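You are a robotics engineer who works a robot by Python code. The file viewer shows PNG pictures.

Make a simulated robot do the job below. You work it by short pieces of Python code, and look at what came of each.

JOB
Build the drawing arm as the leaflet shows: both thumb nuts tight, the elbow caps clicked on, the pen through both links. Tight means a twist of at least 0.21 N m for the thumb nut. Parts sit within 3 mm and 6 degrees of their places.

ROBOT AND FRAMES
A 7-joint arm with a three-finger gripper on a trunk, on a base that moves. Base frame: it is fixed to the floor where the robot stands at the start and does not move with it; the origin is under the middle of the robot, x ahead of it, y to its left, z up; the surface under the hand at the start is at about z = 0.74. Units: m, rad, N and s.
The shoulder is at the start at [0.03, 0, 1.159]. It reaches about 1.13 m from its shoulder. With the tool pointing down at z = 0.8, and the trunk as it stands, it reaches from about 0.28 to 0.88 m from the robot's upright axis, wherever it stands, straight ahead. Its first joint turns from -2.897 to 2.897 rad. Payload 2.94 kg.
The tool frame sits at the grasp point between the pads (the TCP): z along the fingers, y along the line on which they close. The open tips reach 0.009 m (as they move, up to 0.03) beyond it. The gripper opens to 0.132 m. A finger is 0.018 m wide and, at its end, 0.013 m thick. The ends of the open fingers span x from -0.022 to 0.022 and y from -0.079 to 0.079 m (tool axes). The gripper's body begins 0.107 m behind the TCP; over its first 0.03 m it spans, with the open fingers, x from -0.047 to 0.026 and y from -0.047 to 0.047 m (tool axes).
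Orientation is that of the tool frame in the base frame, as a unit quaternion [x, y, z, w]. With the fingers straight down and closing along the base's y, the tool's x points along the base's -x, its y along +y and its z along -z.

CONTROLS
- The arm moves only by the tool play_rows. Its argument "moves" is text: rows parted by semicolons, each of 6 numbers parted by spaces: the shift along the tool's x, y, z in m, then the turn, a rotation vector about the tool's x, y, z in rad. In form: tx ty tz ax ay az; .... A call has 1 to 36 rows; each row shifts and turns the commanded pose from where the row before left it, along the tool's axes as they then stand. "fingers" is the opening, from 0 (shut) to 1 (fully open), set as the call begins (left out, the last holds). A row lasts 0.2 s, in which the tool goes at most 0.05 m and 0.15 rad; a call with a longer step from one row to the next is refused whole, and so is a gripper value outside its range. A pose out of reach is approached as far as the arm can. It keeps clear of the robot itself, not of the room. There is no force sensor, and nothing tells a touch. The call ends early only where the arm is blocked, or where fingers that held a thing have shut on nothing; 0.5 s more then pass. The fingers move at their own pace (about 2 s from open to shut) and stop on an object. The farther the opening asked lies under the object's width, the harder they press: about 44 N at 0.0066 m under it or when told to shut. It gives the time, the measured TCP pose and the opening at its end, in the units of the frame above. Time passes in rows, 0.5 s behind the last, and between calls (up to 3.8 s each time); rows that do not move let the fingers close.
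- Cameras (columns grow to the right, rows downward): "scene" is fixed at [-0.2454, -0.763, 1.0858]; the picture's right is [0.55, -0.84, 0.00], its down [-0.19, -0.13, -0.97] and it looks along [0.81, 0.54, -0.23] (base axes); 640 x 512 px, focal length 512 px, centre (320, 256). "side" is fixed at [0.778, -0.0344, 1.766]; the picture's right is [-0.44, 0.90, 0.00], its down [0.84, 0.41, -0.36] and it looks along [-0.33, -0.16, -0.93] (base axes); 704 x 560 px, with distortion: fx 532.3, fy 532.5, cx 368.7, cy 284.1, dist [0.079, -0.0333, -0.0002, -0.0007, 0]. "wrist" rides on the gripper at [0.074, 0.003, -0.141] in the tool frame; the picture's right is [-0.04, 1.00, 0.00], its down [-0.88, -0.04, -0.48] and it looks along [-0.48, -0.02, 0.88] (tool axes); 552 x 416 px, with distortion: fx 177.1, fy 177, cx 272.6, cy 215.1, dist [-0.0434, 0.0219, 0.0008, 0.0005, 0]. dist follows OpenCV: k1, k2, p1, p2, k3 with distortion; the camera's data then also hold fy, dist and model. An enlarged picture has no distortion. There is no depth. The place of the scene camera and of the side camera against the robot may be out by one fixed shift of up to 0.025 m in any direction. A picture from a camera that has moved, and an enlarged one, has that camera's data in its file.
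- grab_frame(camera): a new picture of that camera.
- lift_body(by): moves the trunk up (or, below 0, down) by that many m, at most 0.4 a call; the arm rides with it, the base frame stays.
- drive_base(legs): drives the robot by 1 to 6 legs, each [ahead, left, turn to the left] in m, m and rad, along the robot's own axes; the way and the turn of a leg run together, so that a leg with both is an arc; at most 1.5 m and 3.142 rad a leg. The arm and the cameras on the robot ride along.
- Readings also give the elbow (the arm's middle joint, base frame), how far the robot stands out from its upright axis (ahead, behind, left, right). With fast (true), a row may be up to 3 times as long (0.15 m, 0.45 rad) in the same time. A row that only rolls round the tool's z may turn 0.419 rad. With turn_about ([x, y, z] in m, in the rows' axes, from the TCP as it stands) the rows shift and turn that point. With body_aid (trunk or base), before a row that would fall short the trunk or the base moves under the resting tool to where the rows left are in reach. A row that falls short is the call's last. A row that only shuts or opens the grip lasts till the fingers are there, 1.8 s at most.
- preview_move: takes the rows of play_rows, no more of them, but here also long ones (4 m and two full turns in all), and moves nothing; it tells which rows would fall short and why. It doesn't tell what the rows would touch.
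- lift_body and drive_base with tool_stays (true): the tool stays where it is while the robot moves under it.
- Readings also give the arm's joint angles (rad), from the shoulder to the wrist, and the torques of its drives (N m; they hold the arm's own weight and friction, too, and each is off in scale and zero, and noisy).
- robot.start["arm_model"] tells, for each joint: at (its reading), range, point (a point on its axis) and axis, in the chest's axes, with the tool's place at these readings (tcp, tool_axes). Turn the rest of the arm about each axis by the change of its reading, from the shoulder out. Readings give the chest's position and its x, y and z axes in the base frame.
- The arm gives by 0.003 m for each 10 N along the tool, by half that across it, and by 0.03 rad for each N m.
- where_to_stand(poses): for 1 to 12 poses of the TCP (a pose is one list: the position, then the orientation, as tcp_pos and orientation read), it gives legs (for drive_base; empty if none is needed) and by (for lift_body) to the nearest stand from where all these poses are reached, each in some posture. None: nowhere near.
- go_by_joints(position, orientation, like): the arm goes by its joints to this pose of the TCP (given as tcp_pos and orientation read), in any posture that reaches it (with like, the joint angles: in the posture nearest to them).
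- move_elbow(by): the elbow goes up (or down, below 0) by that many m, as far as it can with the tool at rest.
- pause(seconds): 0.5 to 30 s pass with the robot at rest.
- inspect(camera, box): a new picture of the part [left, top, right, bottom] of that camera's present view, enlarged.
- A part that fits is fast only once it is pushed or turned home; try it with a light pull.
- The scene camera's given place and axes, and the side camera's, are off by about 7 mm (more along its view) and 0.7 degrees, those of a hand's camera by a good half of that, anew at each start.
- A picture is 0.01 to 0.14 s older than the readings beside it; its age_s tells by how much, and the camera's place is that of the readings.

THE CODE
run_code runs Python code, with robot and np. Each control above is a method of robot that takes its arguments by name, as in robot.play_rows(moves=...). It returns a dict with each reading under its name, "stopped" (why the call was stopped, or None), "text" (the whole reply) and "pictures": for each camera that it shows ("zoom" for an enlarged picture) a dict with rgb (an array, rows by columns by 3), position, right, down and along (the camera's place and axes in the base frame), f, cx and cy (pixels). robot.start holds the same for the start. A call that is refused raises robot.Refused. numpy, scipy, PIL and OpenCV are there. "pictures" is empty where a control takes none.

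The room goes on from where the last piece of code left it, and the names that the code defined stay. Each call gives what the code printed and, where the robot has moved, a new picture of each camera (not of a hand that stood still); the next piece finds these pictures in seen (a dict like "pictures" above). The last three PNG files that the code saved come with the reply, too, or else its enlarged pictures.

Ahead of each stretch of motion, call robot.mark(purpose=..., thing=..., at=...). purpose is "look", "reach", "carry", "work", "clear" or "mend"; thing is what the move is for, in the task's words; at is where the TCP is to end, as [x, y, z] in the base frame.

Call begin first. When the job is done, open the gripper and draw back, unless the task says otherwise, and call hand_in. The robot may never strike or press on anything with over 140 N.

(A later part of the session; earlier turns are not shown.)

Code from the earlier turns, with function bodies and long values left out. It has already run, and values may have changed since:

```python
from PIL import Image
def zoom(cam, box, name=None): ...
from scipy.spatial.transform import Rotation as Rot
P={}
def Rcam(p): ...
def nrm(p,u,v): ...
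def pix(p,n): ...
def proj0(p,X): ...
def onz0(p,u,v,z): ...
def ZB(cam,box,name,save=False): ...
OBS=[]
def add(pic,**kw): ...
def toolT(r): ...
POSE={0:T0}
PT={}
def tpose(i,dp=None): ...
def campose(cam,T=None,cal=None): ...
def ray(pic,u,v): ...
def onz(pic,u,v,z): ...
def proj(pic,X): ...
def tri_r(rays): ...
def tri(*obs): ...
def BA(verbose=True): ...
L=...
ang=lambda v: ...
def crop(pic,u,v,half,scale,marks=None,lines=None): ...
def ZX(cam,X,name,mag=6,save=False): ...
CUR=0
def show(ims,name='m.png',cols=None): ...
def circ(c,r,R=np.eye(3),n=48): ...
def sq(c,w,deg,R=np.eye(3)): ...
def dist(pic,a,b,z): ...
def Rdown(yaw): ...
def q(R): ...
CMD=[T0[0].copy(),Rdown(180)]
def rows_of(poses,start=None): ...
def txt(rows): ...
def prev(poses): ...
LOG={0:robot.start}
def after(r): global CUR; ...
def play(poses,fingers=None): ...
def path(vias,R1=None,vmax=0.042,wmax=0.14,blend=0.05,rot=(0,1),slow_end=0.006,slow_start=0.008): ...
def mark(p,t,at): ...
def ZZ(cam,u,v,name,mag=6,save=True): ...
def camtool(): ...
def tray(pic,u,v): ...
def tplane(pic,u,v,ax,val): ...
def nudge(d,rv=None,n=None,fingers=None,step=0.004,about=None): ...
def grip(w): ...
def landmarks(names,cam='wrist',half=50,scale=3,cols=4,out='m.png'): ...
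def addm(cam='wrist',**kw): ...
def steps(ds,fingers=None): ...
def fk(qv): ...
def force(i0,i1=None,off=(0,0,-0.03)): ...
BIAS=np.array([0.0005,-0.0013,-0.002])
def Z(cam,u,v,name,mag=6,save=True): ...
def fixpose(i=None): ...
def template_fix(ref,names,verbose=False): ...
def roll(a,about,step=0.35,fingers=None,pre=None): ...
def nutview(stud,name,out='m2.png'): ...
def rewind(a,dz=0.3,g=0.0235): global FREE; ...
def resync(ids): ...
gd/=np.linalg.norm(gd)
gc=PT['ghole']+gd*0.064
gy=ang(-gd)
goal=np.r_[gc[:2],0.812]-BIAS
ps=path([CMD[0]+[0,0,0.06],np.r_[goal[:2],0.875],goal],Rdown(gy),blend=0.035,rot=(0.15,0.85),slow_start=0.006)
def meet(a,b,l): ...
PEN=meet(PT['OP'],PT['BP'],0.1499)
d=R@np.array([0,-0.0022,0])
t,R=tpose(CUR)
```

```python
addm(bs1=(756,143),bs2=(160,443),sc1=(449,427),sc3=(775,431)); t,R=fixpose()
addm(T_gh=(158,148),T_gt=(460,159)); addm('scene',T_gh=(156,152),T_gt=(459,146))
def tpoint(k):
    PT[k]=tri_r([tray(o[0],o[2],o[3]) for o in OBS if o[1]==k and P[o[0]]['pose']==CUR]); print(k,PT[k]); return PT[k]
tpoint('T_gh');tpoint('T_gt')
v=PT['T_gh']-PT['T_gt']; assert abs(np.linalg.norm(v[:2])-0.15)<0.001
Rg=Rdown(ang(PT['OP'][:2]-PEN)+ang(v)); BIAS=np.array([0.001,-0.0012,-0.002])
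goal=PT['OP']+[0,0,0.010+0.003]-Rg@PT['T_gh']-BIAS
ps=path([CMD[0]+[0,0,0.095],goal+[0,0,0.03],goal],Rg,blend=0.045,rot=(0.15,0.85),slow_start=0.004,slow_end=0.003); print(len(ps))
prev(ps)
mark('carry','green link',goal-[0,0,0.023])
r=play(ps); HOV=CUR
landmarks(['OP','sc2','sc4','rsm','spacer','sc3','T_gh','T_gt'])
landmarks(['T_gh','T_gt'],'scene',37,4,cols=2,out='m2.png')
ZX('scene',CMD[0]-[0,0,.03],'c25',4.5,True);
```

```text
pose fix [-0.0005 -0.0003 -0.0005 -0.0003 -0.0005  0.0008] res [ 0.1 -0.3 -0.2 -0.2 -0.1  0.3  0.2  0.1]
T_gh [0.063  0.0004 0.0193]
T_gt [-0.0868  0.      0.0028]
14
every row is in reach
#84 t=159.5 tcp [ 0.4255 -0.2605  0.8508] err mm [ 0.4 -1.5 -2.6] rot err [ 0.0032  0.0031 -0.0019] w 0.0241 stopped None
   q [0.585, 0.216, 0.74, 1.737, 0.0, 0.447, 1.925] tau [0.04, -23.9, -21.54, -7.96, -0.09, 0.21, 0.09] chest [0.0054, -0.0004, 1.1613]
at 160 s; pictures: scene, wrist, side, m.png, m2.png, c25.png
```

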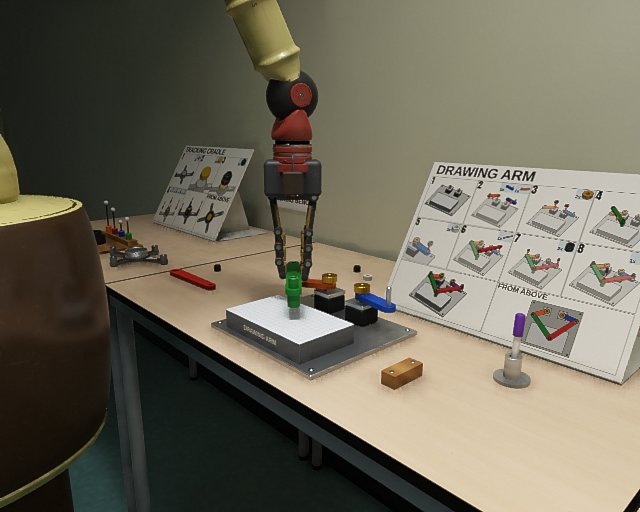

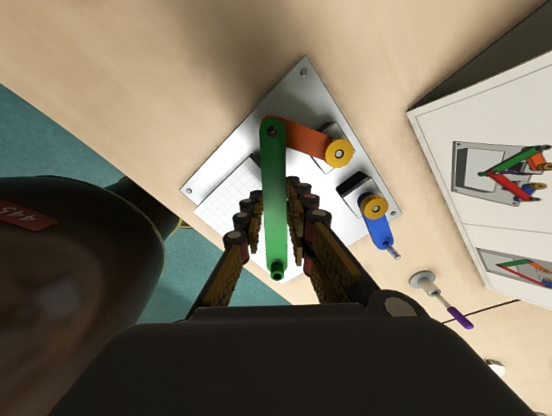

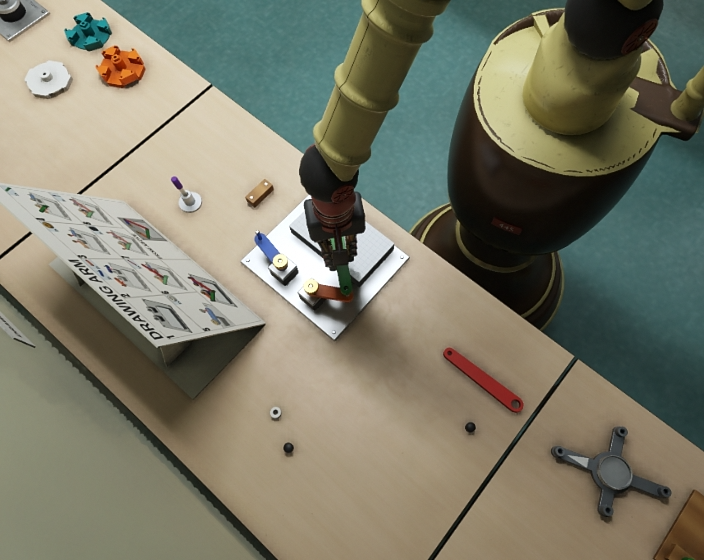

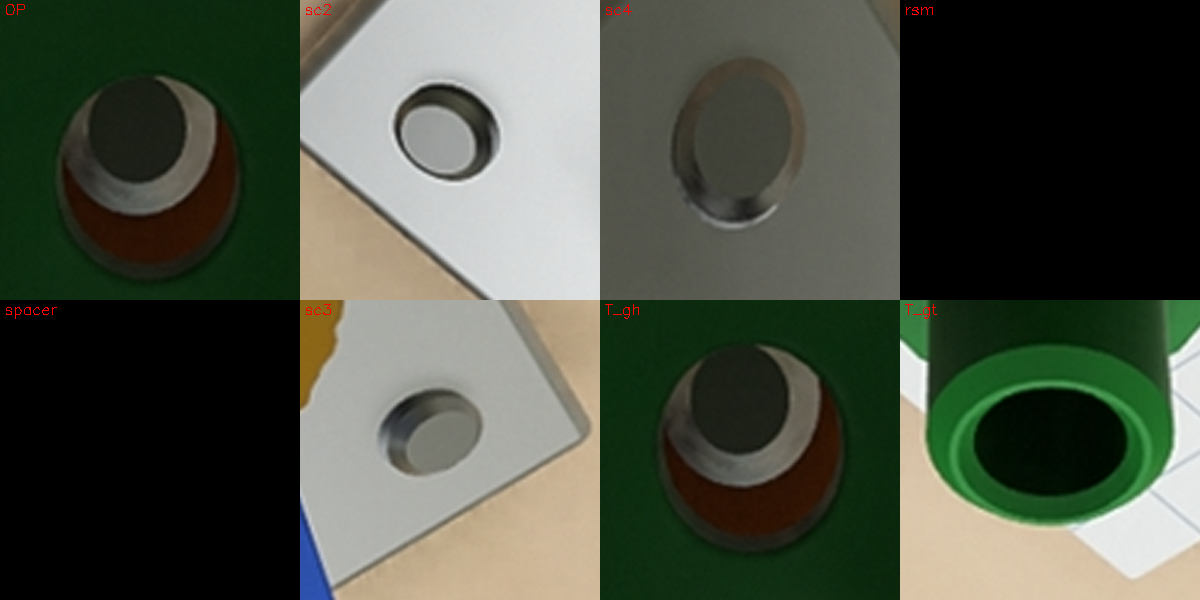

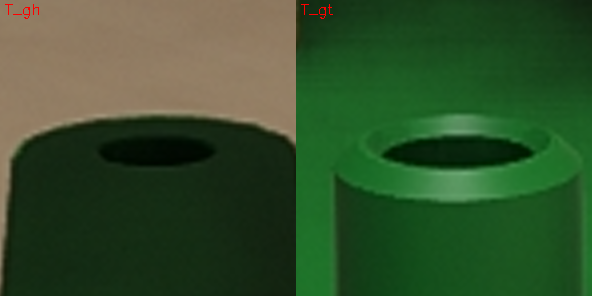

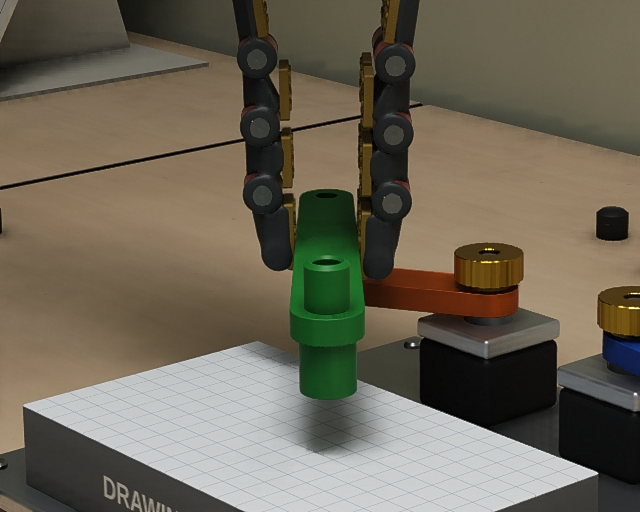

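```python
addm(OP=(137,129),sc2=(438,139),sc4=(742,137),sc3=(442,441),T_gh=(751,446),T_gt=(1050,451)); addm('scene',T_gh=(156,151),T_gt=(458,143))
t,R=fixpose()
off=(PT['OP']-t-R@(PT['T_gh']+[0,0,0.01]))*1e3; da=np.radians(ang(PEN-PT['OP'][:2])-ang(R@(PT['T_gt']-PT['T_gh'])))
print('off',off,'da',da,'tube',t+R@PT['T_gt'],'hole',t+R@PT['T_gh']); assert np.abs(off[:2]).max()<3
r=steps([[off[0]-0.6,off[1]+0.3,-0.5],[0,0,-2],[0,0,-2.5],[0,0,-2.5]])
print(force(HOV)); LM=['sc2','sc3','sc4','OP']
t,R=template_fix(HOV,LM,True)
print('off',(PT['OP']-t-R@(PT['T_gh']+[0,0,0.01]))*1e3,'tube',t+R@PT['T_gt'])
landmarks(['OP','T_gh','T_gt'],cols=3)
```

```text
pose fix [-0.0003 -0.001   0.0002 -0.0003 -0.      0.0012] res [ 0.   0.7  0.8 -0.6 -0.7 -0.5 -0.4  0.3  0.  -0.2 -0.7  0.9]
off [ 0.9924  1.299  -2.5689] da 0.00017141712247062768 tube [ 0.3551 -0.3128  0.8483] hole [ 0.4763 -0.2246  0.8316]
#85 t=160.8 tcp [ 0.4266 -0.2585  0.8425] err mm [ 1.1 -1.1 -3.4] rot err [ 0.0007  0.0044 -0.0038] w 0.0241 stopped None
   q [0.579, 0.229, 0.749, 1.731, -0.003, 0.431, 1.937] tau [-1.43, -23.73, -21.45, -7.48, 0.34, 0.32, -0.06] chest [0.0054, -0.0008, 1.1612]
[1.66 3.37 0.03 0.13]
sc2 0.97382486 -3 -1
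sc3 0.96741813 -3 -4
sc4 0.9292815 -4 -2
OP 0.42636868 -3 -8
pose fix [-0.     -0.0006  0.0004 -0.0015 -0.0008 -0.001 ] res [ 0.7 -0.1 -0.1  1.  -0.3 -0.5]
off [-0.5069 -0.8124  5.7226] tube [ 0.3563 -0.3101  0.8404]
at 161 s; pictures: scene, wrist, side, m.png
```

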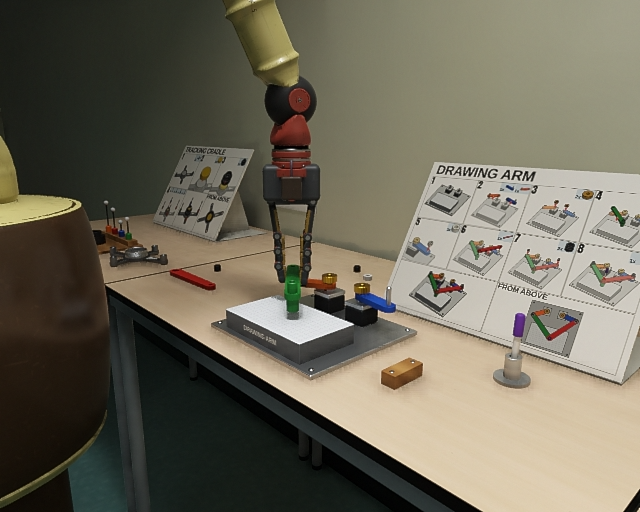

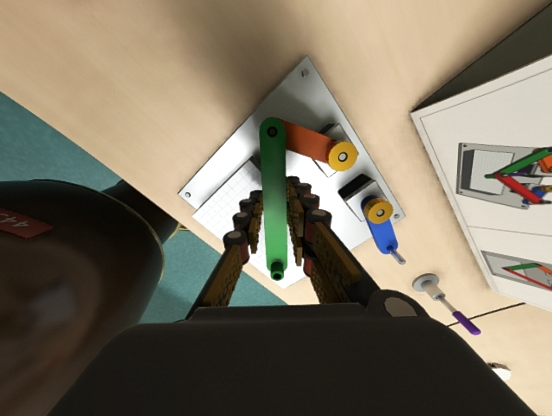

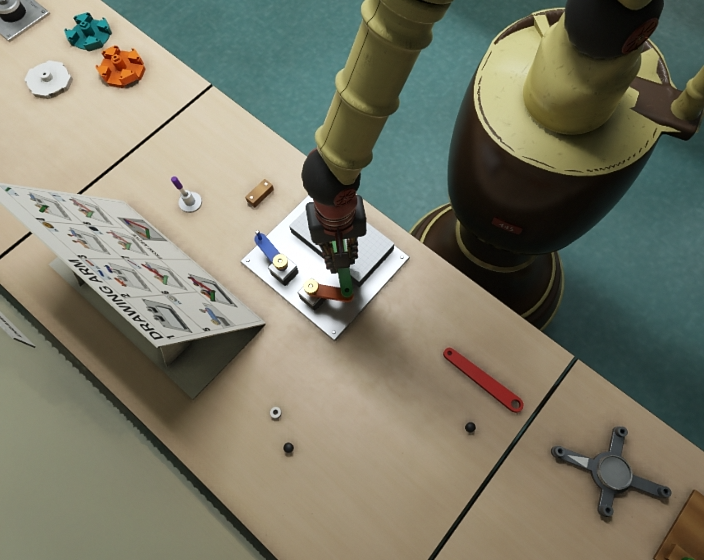

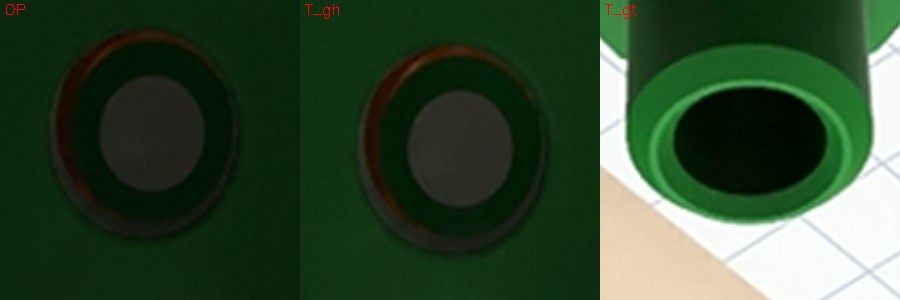

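```python
r=steps([[-0.6,-1.1,-2],[0,0,-4],[0,0,-4],[0,0,-3],[0,0,-2]])
print(force(HOV)); LM=['sc2','sc3','sc4']
t,R=template_fix(HOV,LM)
print('off',(PT['OP']-t-R@(PT['T_gh']+[0,0,0.01]))*1e3,'tube',t+R@PT['T_gt'],PEN)
landmarks(['OP','T_gh','T_gt'],cols=3)
ZX('scene',CMD[0]-[0,0,.03],'c25',4.5,True);
```

```text
#86 t=161.9 tcp [ 0.4257 -0.2595  0.8306] err mm [ 0.8 -1.  -0.3] rot err [-0.0013 -0.0025 -0.0082] w 0.0241 stopped None
   q [0.581, 0.25, 0.761, 1.724, 0.002, 0.401, 1.934] tau [-0.97, -22.15, -19.32, -5.6, 0.04, 1.09, -0.18] chest [0.0055, -0.0009, 1.1613]
[-1.17  3.65 -1.41  0.25]
pose fix [-0.      0.0004 -0.0007  0.0001 -0.0002  0.0016] res [ 0.6  0.2 -0.1  0.1 -0.4 -0.3]
off [ 0.129  -0.7325 18.3578] tube [ 0.3553 -0.3099  0.827 ] [ 0.3561 -0.3115]
at 162 s; pictures: scene, wrist, side, m.png, c25.png
```

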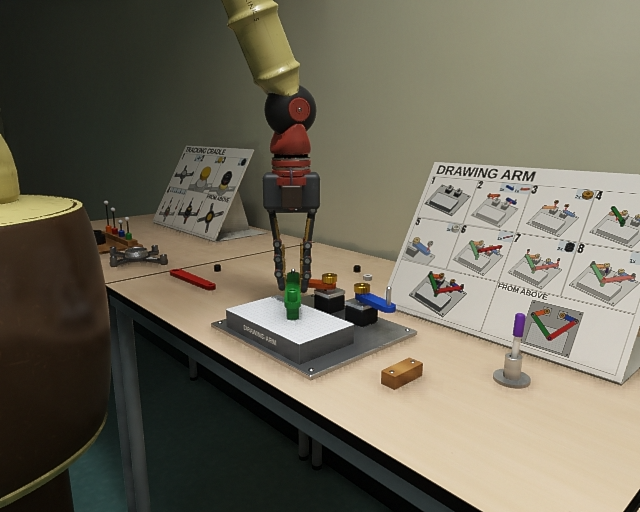

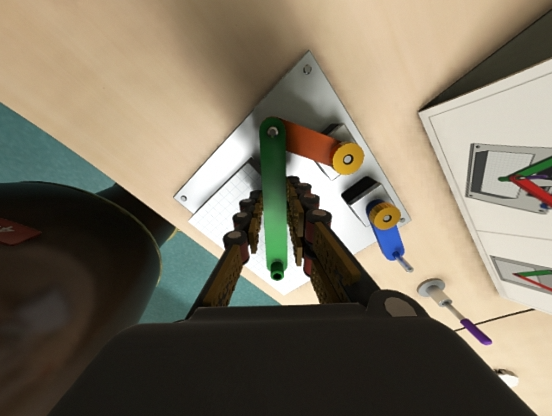

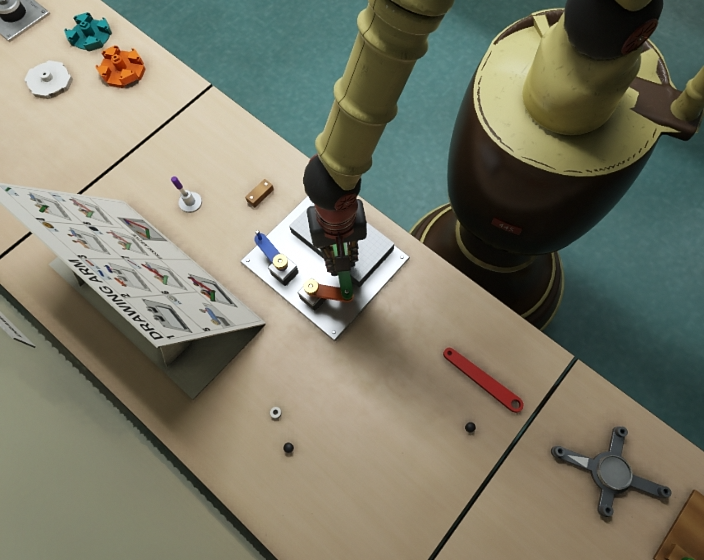

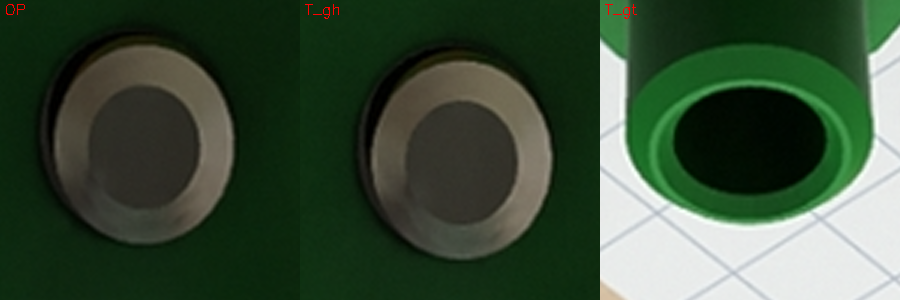

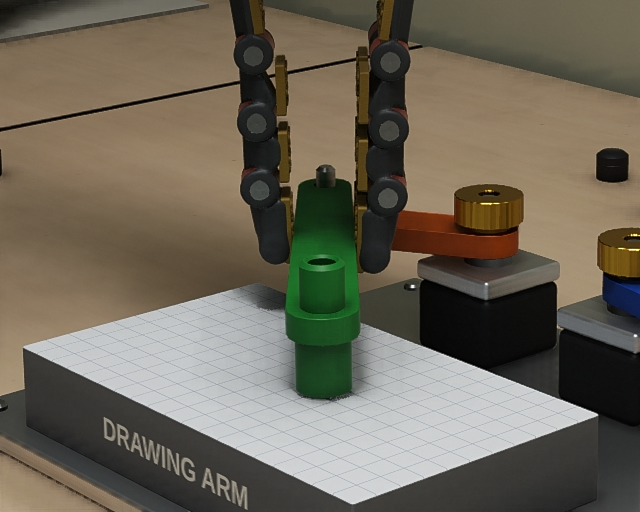

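```python
r=steps([[0.7,-1.4,-0.5],[0,0,-1.8]])
print(force(HOV))
t,R=template_fix(HOV,LM)
print('off',(PT['OP']-t-R@(PT['T_gh']+[0,0,0.01]))*1e3,'tube',t+R@PT['T_gt'],PEN)
ZX('scene',CMD[0]-[0,0,.03],'c25',4.5,True);
```

```text
#87 t=162.5 tcp [ 0.4262 -0.2606  0.8283] err mm [ 0.6 -0.7 -0.3] rot err [ 0.      0.0063 -0.0038] w 0.0241 stopped None
   q [0.583, 0.257, 0.759, 1.716, 0.0, 0.41, 1.927] tau [1.5, -20.04, -17.92, -5.84, 0.0, 0.43, -0.29] chest [0.0051, 0.0001, 1.1614]
[-0.67  0.35 -7.68  0.28]
pose fix [-0.0001  0.0011  0.0002 -0.0004 -0.0005  0.0009] res [ 0.6  0.2 -0.2  0.6 -0.5 -0.6]
off [ 0.109  -0.4912 20.1966] tube [ 0.3559 -0.3107  0.8261] [ 0.3561 -0.3115]
at 163 s; pictures: scene, wrist, side, c25.png
```

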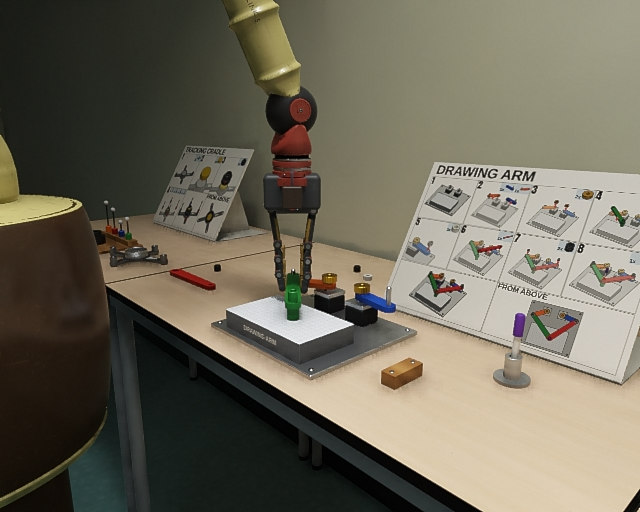

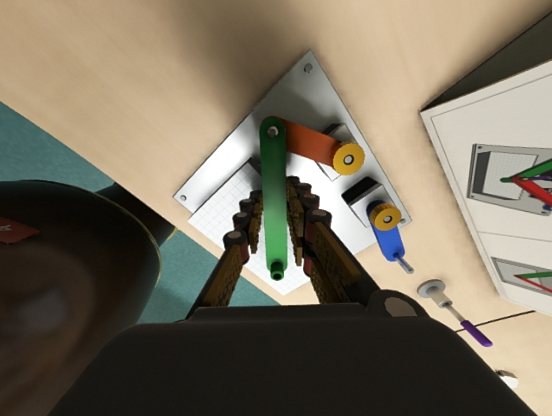

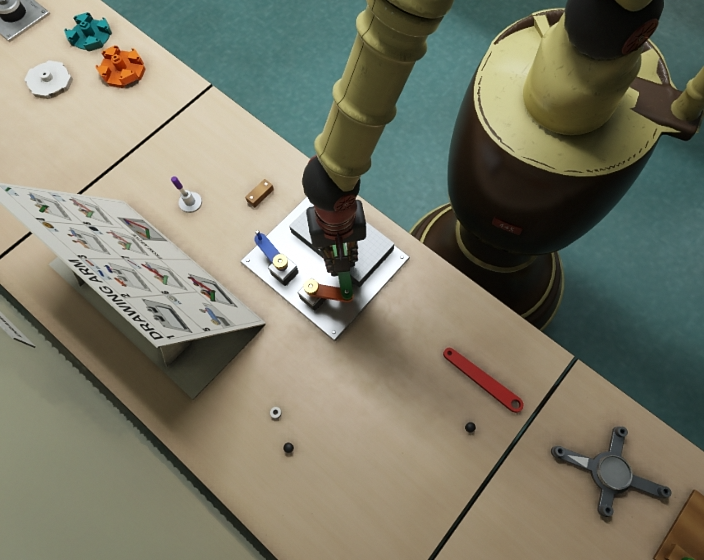

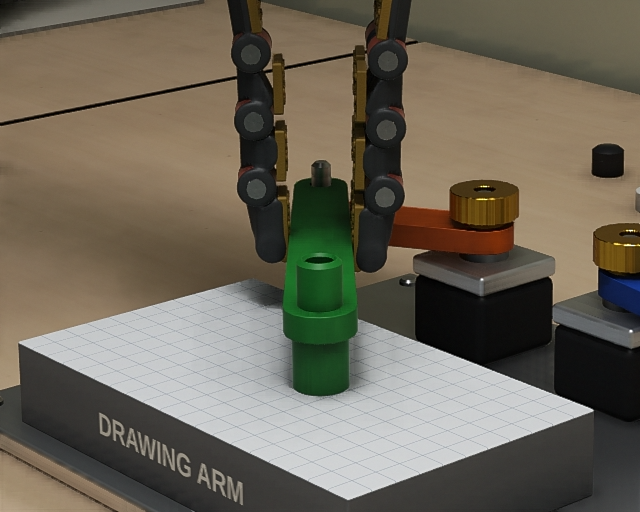

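```python
mark('clear','green link',CMD[0]+[0,0,0.06])
grip(0.042)
goal=np.r_[PT['spacer'][:2],0.793]-BIAS
mark('reach','spacer',np.r_[PT['spacer'][:2],0.771])
ps=path([CMD[0]+[0,0,0.06],np.r_[goal[:2],0.86],goal],Rdown(36),blend=0.04,rot=(0.15,0.85),slow_start=0.006); print(len(ps))
prev(ps)
r=play(ps)
PT['GT']=np.r_[PEN,0.8255]
landmarks(['spacer','cap2','cap1','rsm'])
landmarks(['GT','OP'],'scene',37,4,cols=2,out='m2.png')
landmarks(['GT','OP'],'side',37,4,cols=2,out='m3.png')
show([np.array(Image.open('m2.png')),np.array(Image.open('m3.png'))],'m2.png',1)
import os; os.remove('m3.png')
ZX('scene',PT['spacer'],'c26',6,True);
```

```text
#88 t=163.5 tcp [ 0.4264 -0.2606  0.8245] err mm [ 0.8 -0.7 -4.1] rot err [ 0.0007  0.0044 -0.0019] w 0.0416 stopped None
   q [0.585, 0.262, 0.761, 1.714, 0.002, 0.407, 1.925] tau [0.39, -23.11, -21.3, -7.75, -0.05, 0.32, 0.1] chest [0.0053, -0.0003, 1.1613]
13
every row is in reach
#89 t=166.6 tcp [ 0.7235 -0.2475  0.7928] err mm [ 0.2 -0.2 -2.2] rot err [0.0026 0.005  0.0019] w 0.0416 stopped None
   q [0.346, 0.887, 0.443, 0.991, 0.002, 0.82, 2.164] tau [0.27, -38.76, -26.03, -11.4, -0.04, 0.24, 0.11] chest [0.0077, -0.0021, 1.161]
at 167 s; pictures: scene, wrist, side, m.png, m2.png, c26.png
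```

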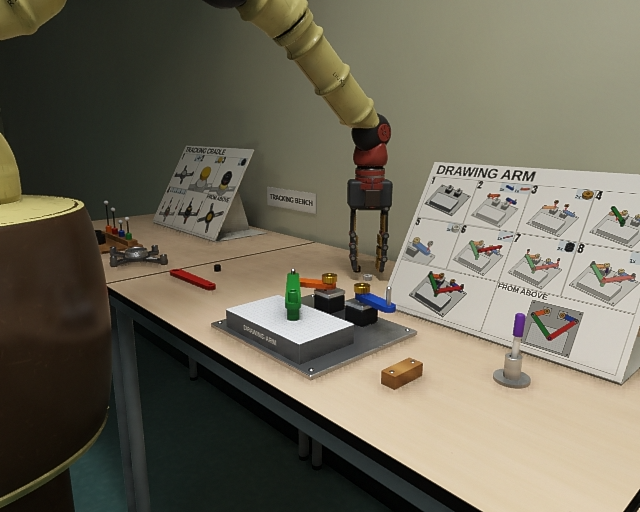

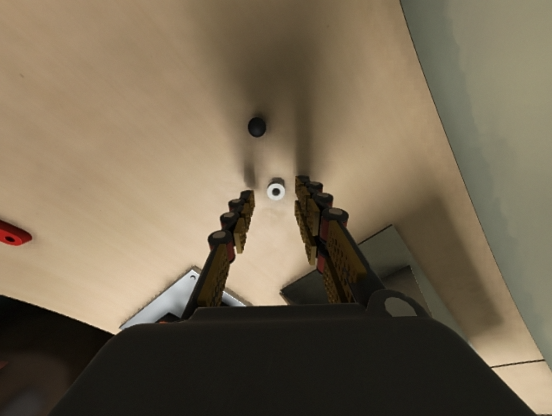

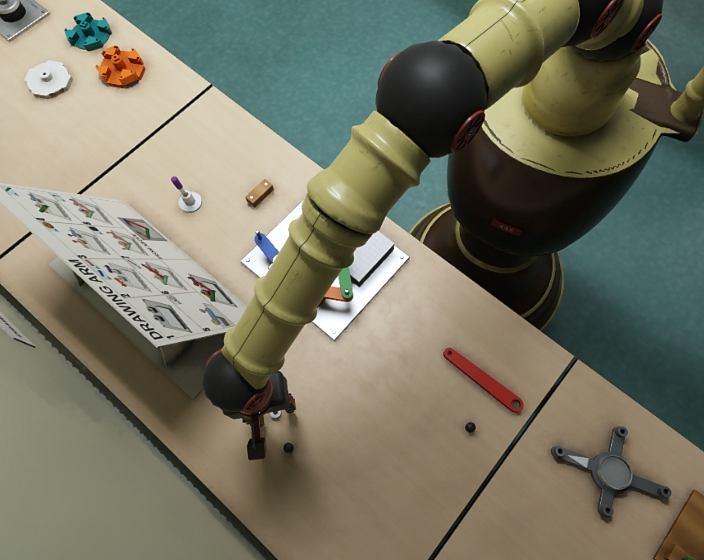

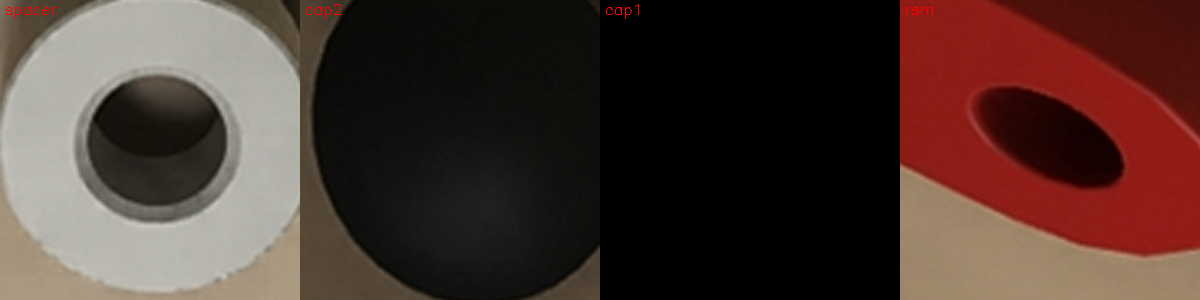

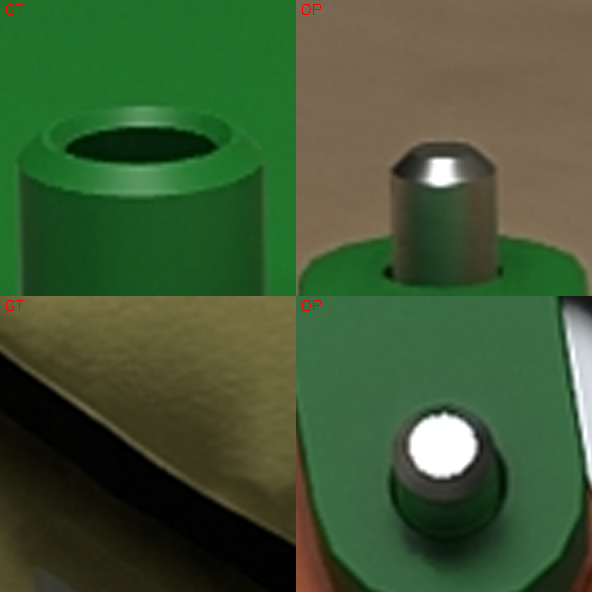

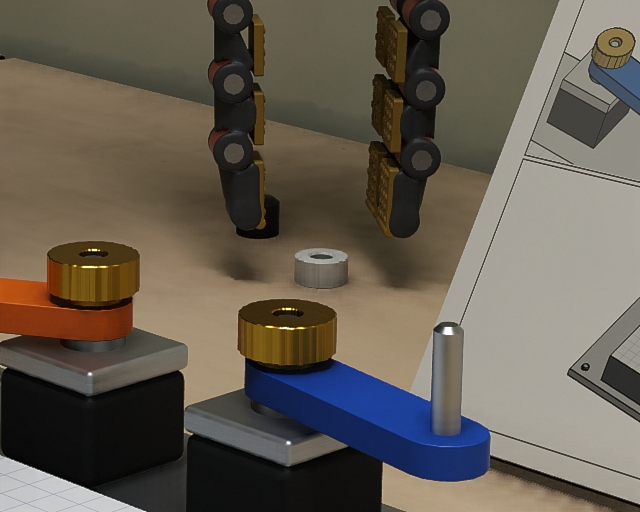

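```python
addm(spacer=(158,144),rsm=(1047,137)); t,R=fixpose()
d=np.r_[PT['spacer'][:2],0.7712]-t-R@np.array([0,0.0007,0.022])*[1,1,0]+[-0.0004,0.0005,0]; print(d); assert np.abs(d[:2]).max()<0.004
nudge(d,step=0.008)
r=grip(0)
ZX('scene',PT['spacer'],'c27',6,True);ZX('wrist',PT['spacer'],'w27',6,True);
```

```text
pose fix [-0.0007  0.0002 -0.      0.0002  0.0003  0.0015] res [-0.2 -0.1  0.1  0.2]
[ 0.0008 -0.0002 -0.0216]
#90 t=167.5 tcp [ 0.7247 -0.2473  0.77  ] err mm [ 0.5  0.2 -3.4] rot err [0.     0.0063 0.0019] w 0.0416 stopped None
   q [0.346, 0.929, 0.443, 0.967, 0.002, 0.805, 2.164] tau [0.57, -39.5, -26.24, -11.3, -0.03, 0.12, 0.06] chest [0.0077, -0.002, 1.1609]
#91 t=168.9 tcp [ 0.7245 -0.2475  0.7703] err mm [ 0.3 -0.  -3.1] rot err [-0.0012  0.0038  0.    ] w 0.0187 stopped None
   q [0.346, 0.925, 0.445, 0.969, -0.002, 0.799, 2.168] tau [0.35, -38.77, -26.09, -11.5, -0.01, 0.26, 0.07] chest [0.0076, -0.002, 1.161]
at 169 s; pictures: scene, wrist, side, c27.png, w27.png
```

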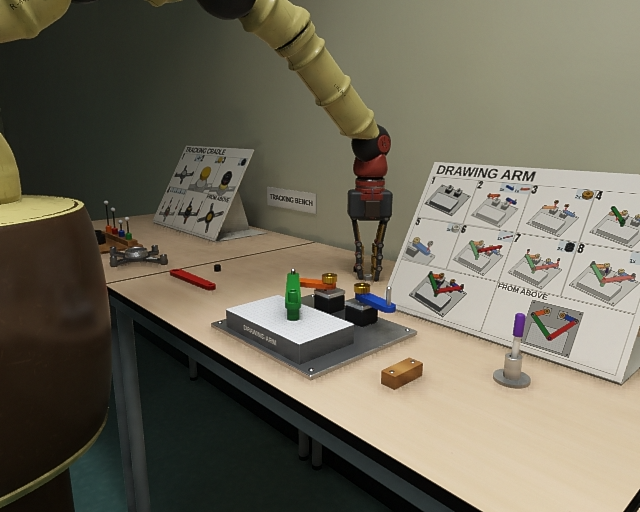

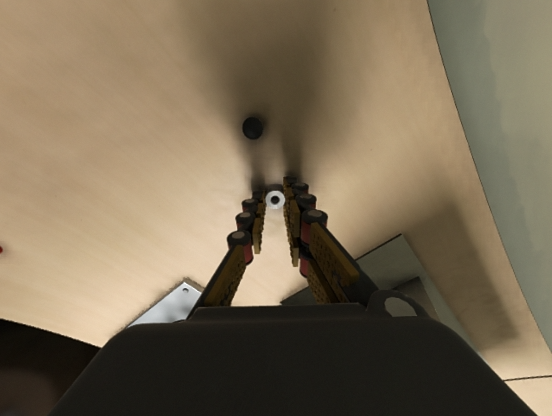

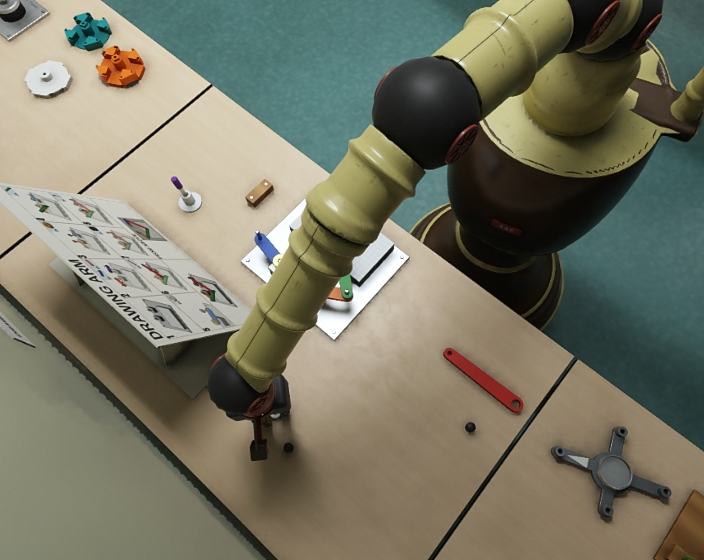

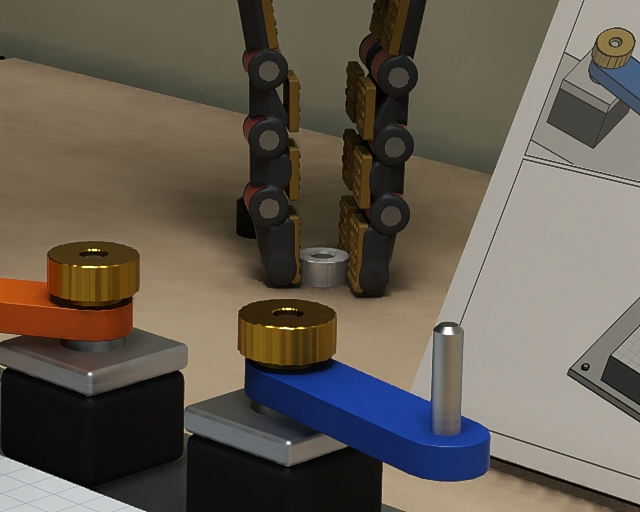

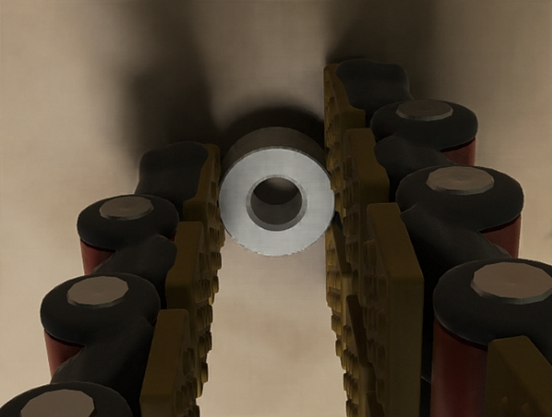

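```python
t,R=tpose(CUR); PT['T_sp']=R.T@(onz('w27',277,202,0.7495)-t); print(PT['T_sp'])
Rg=Rdown(32); BIAS=np.array([0.0005,-0.0012,-0.002])
goal=PT['BP']+[0,0,0.010+0.004]-Rg@PT['T_sp']-BIAS
ps=path([CMD[0]+[0,0,0.085],[0.53,-0.29,0.895],goal+[0,0,0.03],goal],Rg,blend=0.06,rot=(0.15,0.85),slow_start=0.004,slow_end=0.003); print(len(ps))
prev(ps)
mark('carry','spacer',goal-[0,0,0.034])
r=play(ps); HOV=CUR
landmarks(['sc3','sc4','sc1','bs1','OP','GT','BP','T_sp'])
landmarks(['T_sp'],'scene',75,4,cols=1,out='m2.png')
ZX('side',PT['GT']/2+PT['BP']/2,'s28',5,True);
```

```text
[0.0008 0.001  0.0208]
15
every row is in reach
#92 t=172.4 tcp [ 0.4468 -0.4303  0.863 ] err mm [ 2.2 -0.7 -2.8] rot err [ 0.0025 -0.0014 -0.0011] w 0.0187 stopped None
   q [0.805, 0.443, 0.613, 1.435, 0.002, 0.648, 1.778] tau [0.65, -29.55, -24.43, -10.4, -0.06, 0.32, 0.08] chest [0.0047, -0.0035, 1.1616]
at 172 s; pictures: scene, wrist, side, m.png, m2.png, s28.png
```

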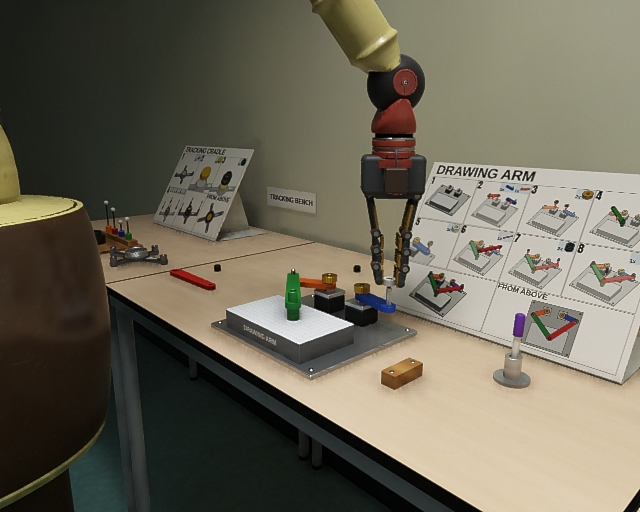

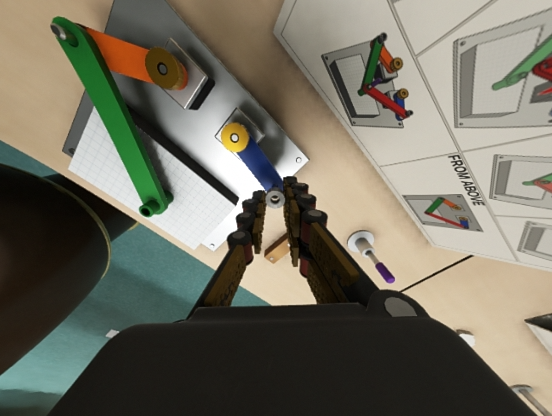

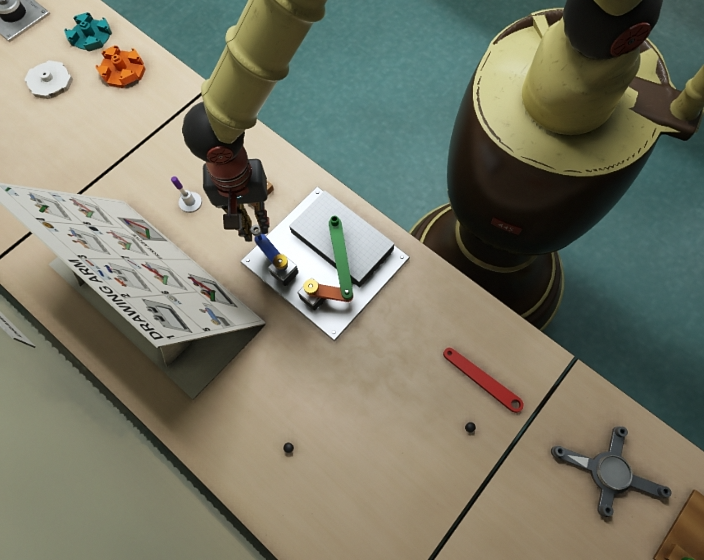

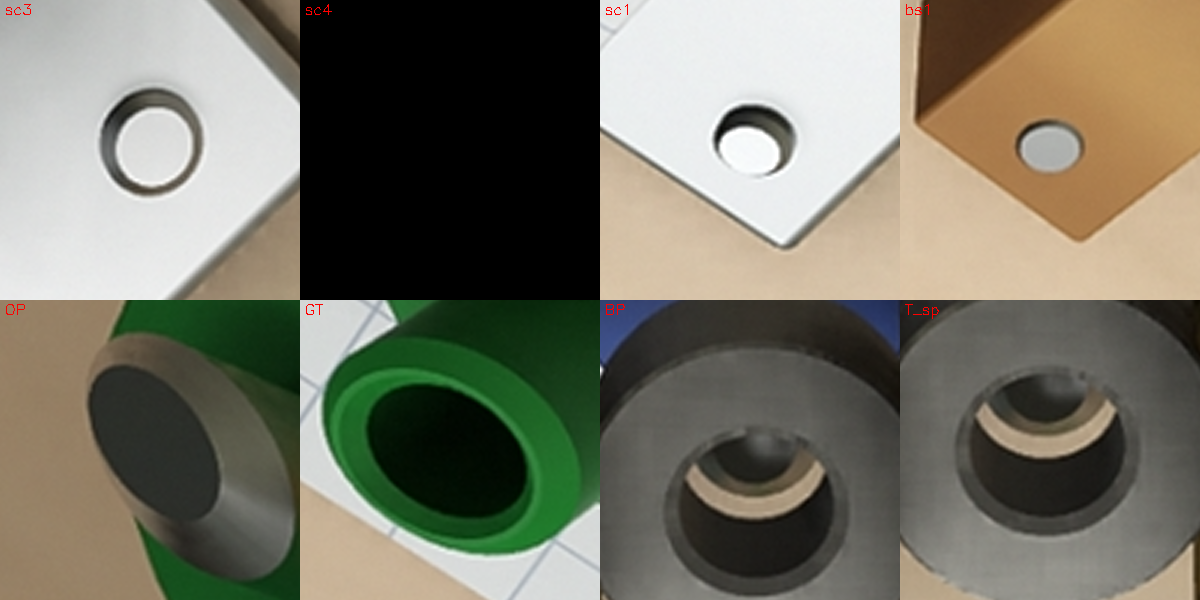

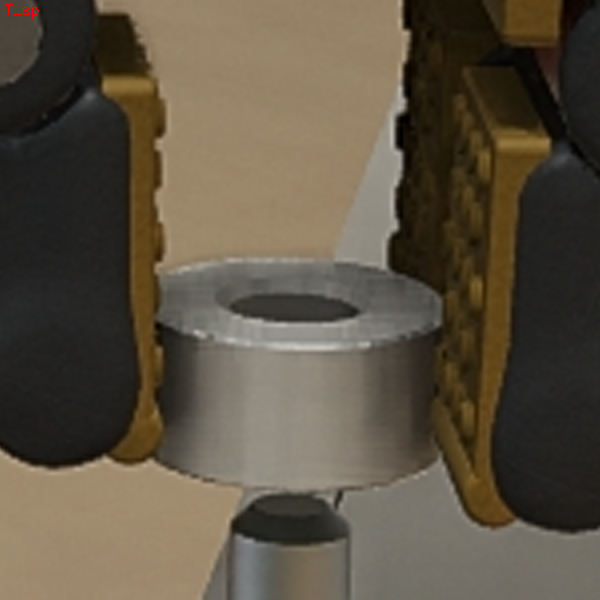

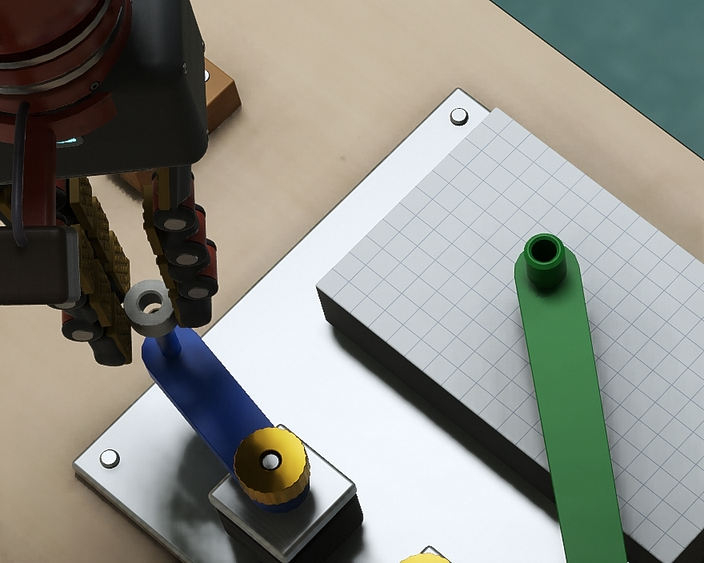

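```python
addm(sc3=(154,147),sc1=(750,151),bs1=(1050,148),OP=(153,444)); t,R=fixpose()
addm(GT=(438,454),T_sp=(1047,450)); addm('scene',T_sp=(295,301)); add('s28',GT=(544.5,248),T_sp=(149,302,2))
u0,v0,s_,i_,j_,n_=P['sc89_GT']['crop']; add('sc89_GT',GT=(u0+141/s_,v0+135/s_))
tpoint('T_sp'); print('GT',tri(*[(o[0],o[2],o[3]) for o in OBS if o[1]=='GT']))
off=(PT['BP']-t-R@(PT['T_sp']+[0,0,0.01]))*1e3; print('off',off); assert np.abs(off[:2]).max()<3 and -6<off[2]<-1
r=steps([[off[0]-0.3,off[1]+0.3,-0.5],[0,0,-2],[0,0,-2.5],[0,0,-2.5]])
print(force(HOV)); LM=['sc1','sc3','bs1','OP']
t,R=template_fix(HOV,LM,True)
print('off',(PT['BP']-t-R@(PT['T_sp']+[0,0,0.01]))*1e3)
landmarks(['T_sp'],'scene',75,4,cols=1,out='m2.png');landmarks(['T_sp'],cols=1)
```

```text
pose fix [-0.0003  0.      0.0001  0.     -0.0004  0.    ] res [-0.3  0.3  0.3 -0.5  0.2  0.2 -0.1 -0.1]
T_sp [0.0007 0.0007 0.0208]
GT (array([ 0.3553, -0.3112,  0.8264]), array([0.0004, 0.0005, 0.0002]))
off [-1.1985 -0.7226 -3.3285]
#93 t=173.6 tcp [ 0.445  -0.4316  0.8565] err mm [ 1.9 -1.5 -1.8] rot err [ 0.0025 -0.0014 -0.0011] w 0.0187 stopped None
   q [0.806, 0.452, 0.618, 1.433, 0.003, 0.635, 1.775] tau [1.61, -29.78, -22.91, -8.86, -0.09, 0.58, 0.03] chest [0.0049, -0.0036, 1.1616]
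[-1.35  0.46 -0.72  0.02]
sc1 0.9745364 2 0
sc3 0.9396259 2 1
bs1 0.9602857 2 0
OP 0.8992218 9 3
pose fix [-0.0001  0.0006  0.0003  0.0005 -0.0005  0.0003] res [ 0.1 -0.4 -0.2  0.2  0.2  0.1 -0.1  0. ]
off [0.4575 0.0137 2.9567]
at 174 s; pictures: scene, wrist, side, m2.png, m.png
```

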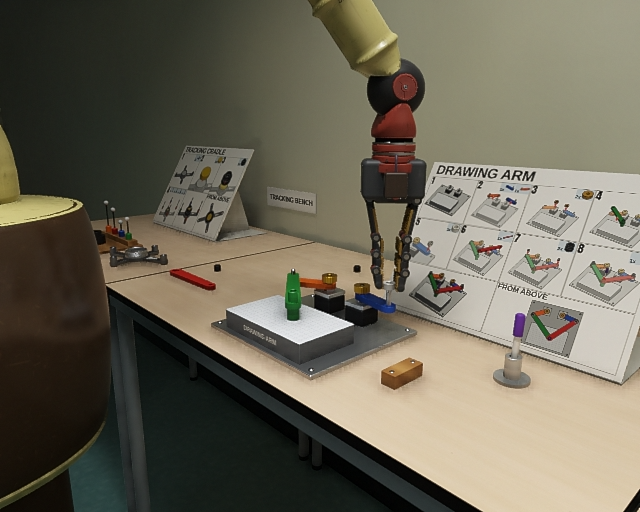

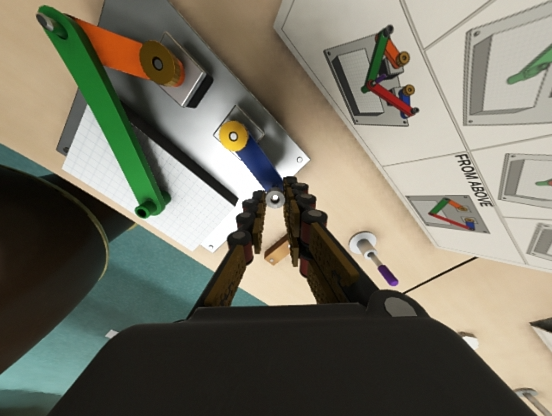

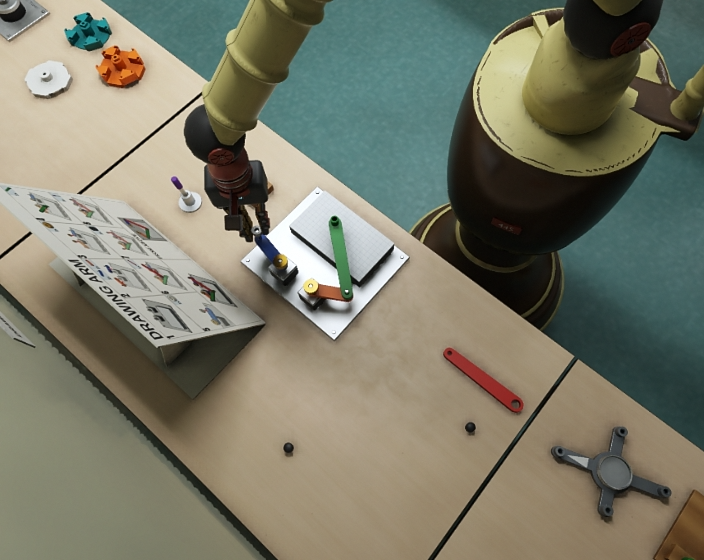

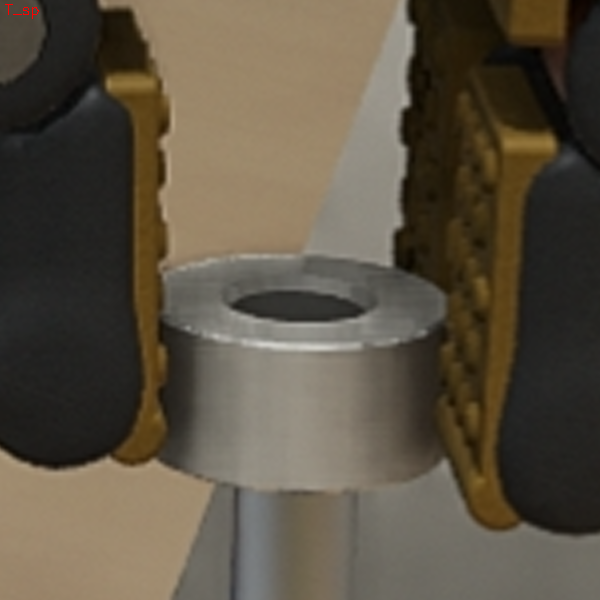

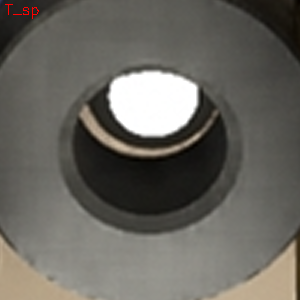

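```python
r=steps([[0.5,0,-3],[0,0,-6],[0,0,-7],[0,0,-6],[0,0,-3.5],[0,0,-2]])
print(force(HOV))
t,R=template_fix(HOV,LM,True)
print('off',(PT['BP']-t-R@(PT['T_sp']+[0,0,0.01]))*1e3)
landmarks(['T_sp'],'scene',100,3,cols=1,out='m2.png')
```

```text
#94 t=175.0 tcp [ 0.4458 -0.4306  0.8294] err mm [ 2.2 -0.5 -1.4] rot err [ 0.0006 -0.0019 -0.0011] w 0.0187 stopped None
   q [0.805, 0.49, 0.634, 1.415, 0.0, 0.597, 1.778] tau [-0.55, -27.87, -21.66, -8.38, 0.09, 0.61, 0.1] chest [0.0047, -0.0038, 1.1616]
[ 0.13  1.81 -3.4   0.  ]
sc1 0.9645237 2 -4
sc3 0.960707 2 -4
bs1 0.9463521 1 -4
pose fix [-0.0008  0.      0.0007  0.      0.0007  0.0002] res [-0.1  0.2 -0.1  0.   0.1  0.1]
off [ 0.3656 -0.3915 29.7004]
at 175 s; pictures: scene, wrist, side, m2.png
```

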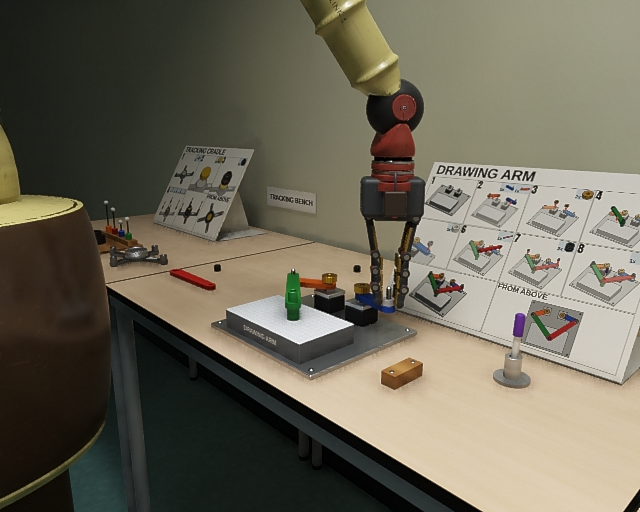

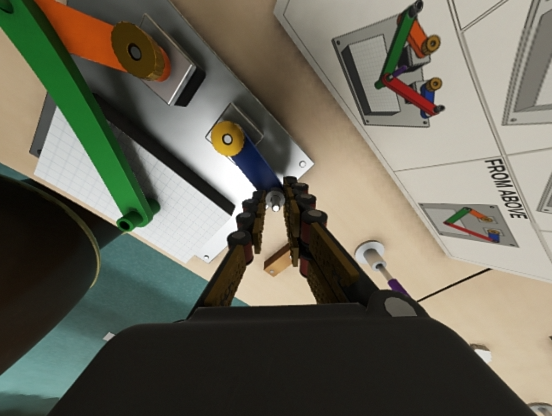

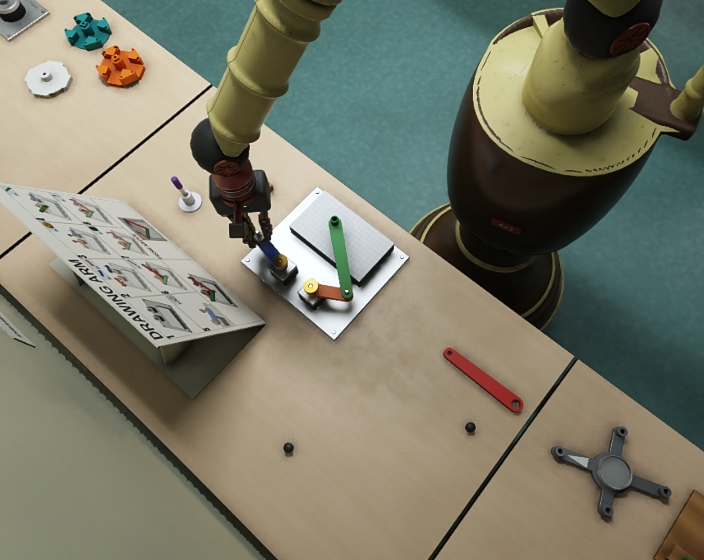

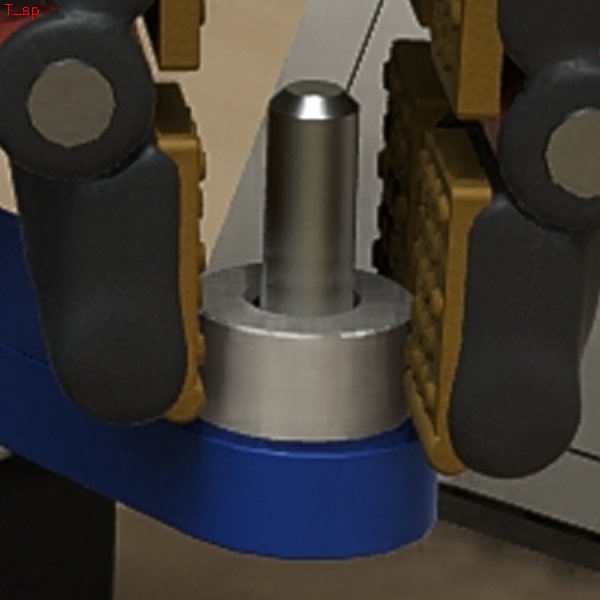

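```python
mark('clear','spacer',CMD[0]+[0,0,0.06])
r=steps([[0,0,1.0]],0.046/0.132)
if r['gripper_width']<0.03: grip(0.046)
rc=(PT['rsm']+PT['rbig'])/2; ry=ang(PT['rbig']-PT['rsm'])
goal=np.r_[rc[:2],0.793]-BIAS
mark('reach','red link',np.r_[rc[:2],0.771])
ps=path([CMD[0]+[0,0,0.075],np.r_[goal[:2],0.87],goal],Rdown(ry),blend=0.04,rot=(0.15,0.85),slow_start=0.006); print(len(ps))
prev(ps)
r=play(ps)
landmarks(['rsm','rbig','cap1','sc4'])
ZX('scene',rc,'c29',6,True);ZZ('wrist',272,195,'w29',2.5);
```

```text
#95 t=176.0 tcp [ 0.4452 -0.4307  0.8297] err mm [ 1.6 -0.6 -2.1] rot err [ 0.0019  0.0006 -0.0011] w 0.0455 stopped None
   q [0.806, 0.492, 0.634, 1.415, 0.0, 0.597, 1.778] tau [0.46, -30.23, -24.19, -9.85, 0.0, 0.31, 0.07] chest [0.0048, -0.0036, 1.1616]
19
every row is in reach
#96 t=180.8 tcp [0.5002 0.0704 0.7932] err mm [ 0.3 -0.5 -1.8] rot err [ 0.0003  0.0028 -0.0025] w 0.0455 stopped None
   q [-0.147, 0.319, 0.792, 1.677, 0.005, 0.351, 1.951] tau [0.64, -24.41, -20.85, -7.04, 0.03, 0.18, 0.06] chest [0.006, 0.0014, 1.1622]
at 181 s; pictures: scene, wrist, side, m.png, c29.png, w29.png
```

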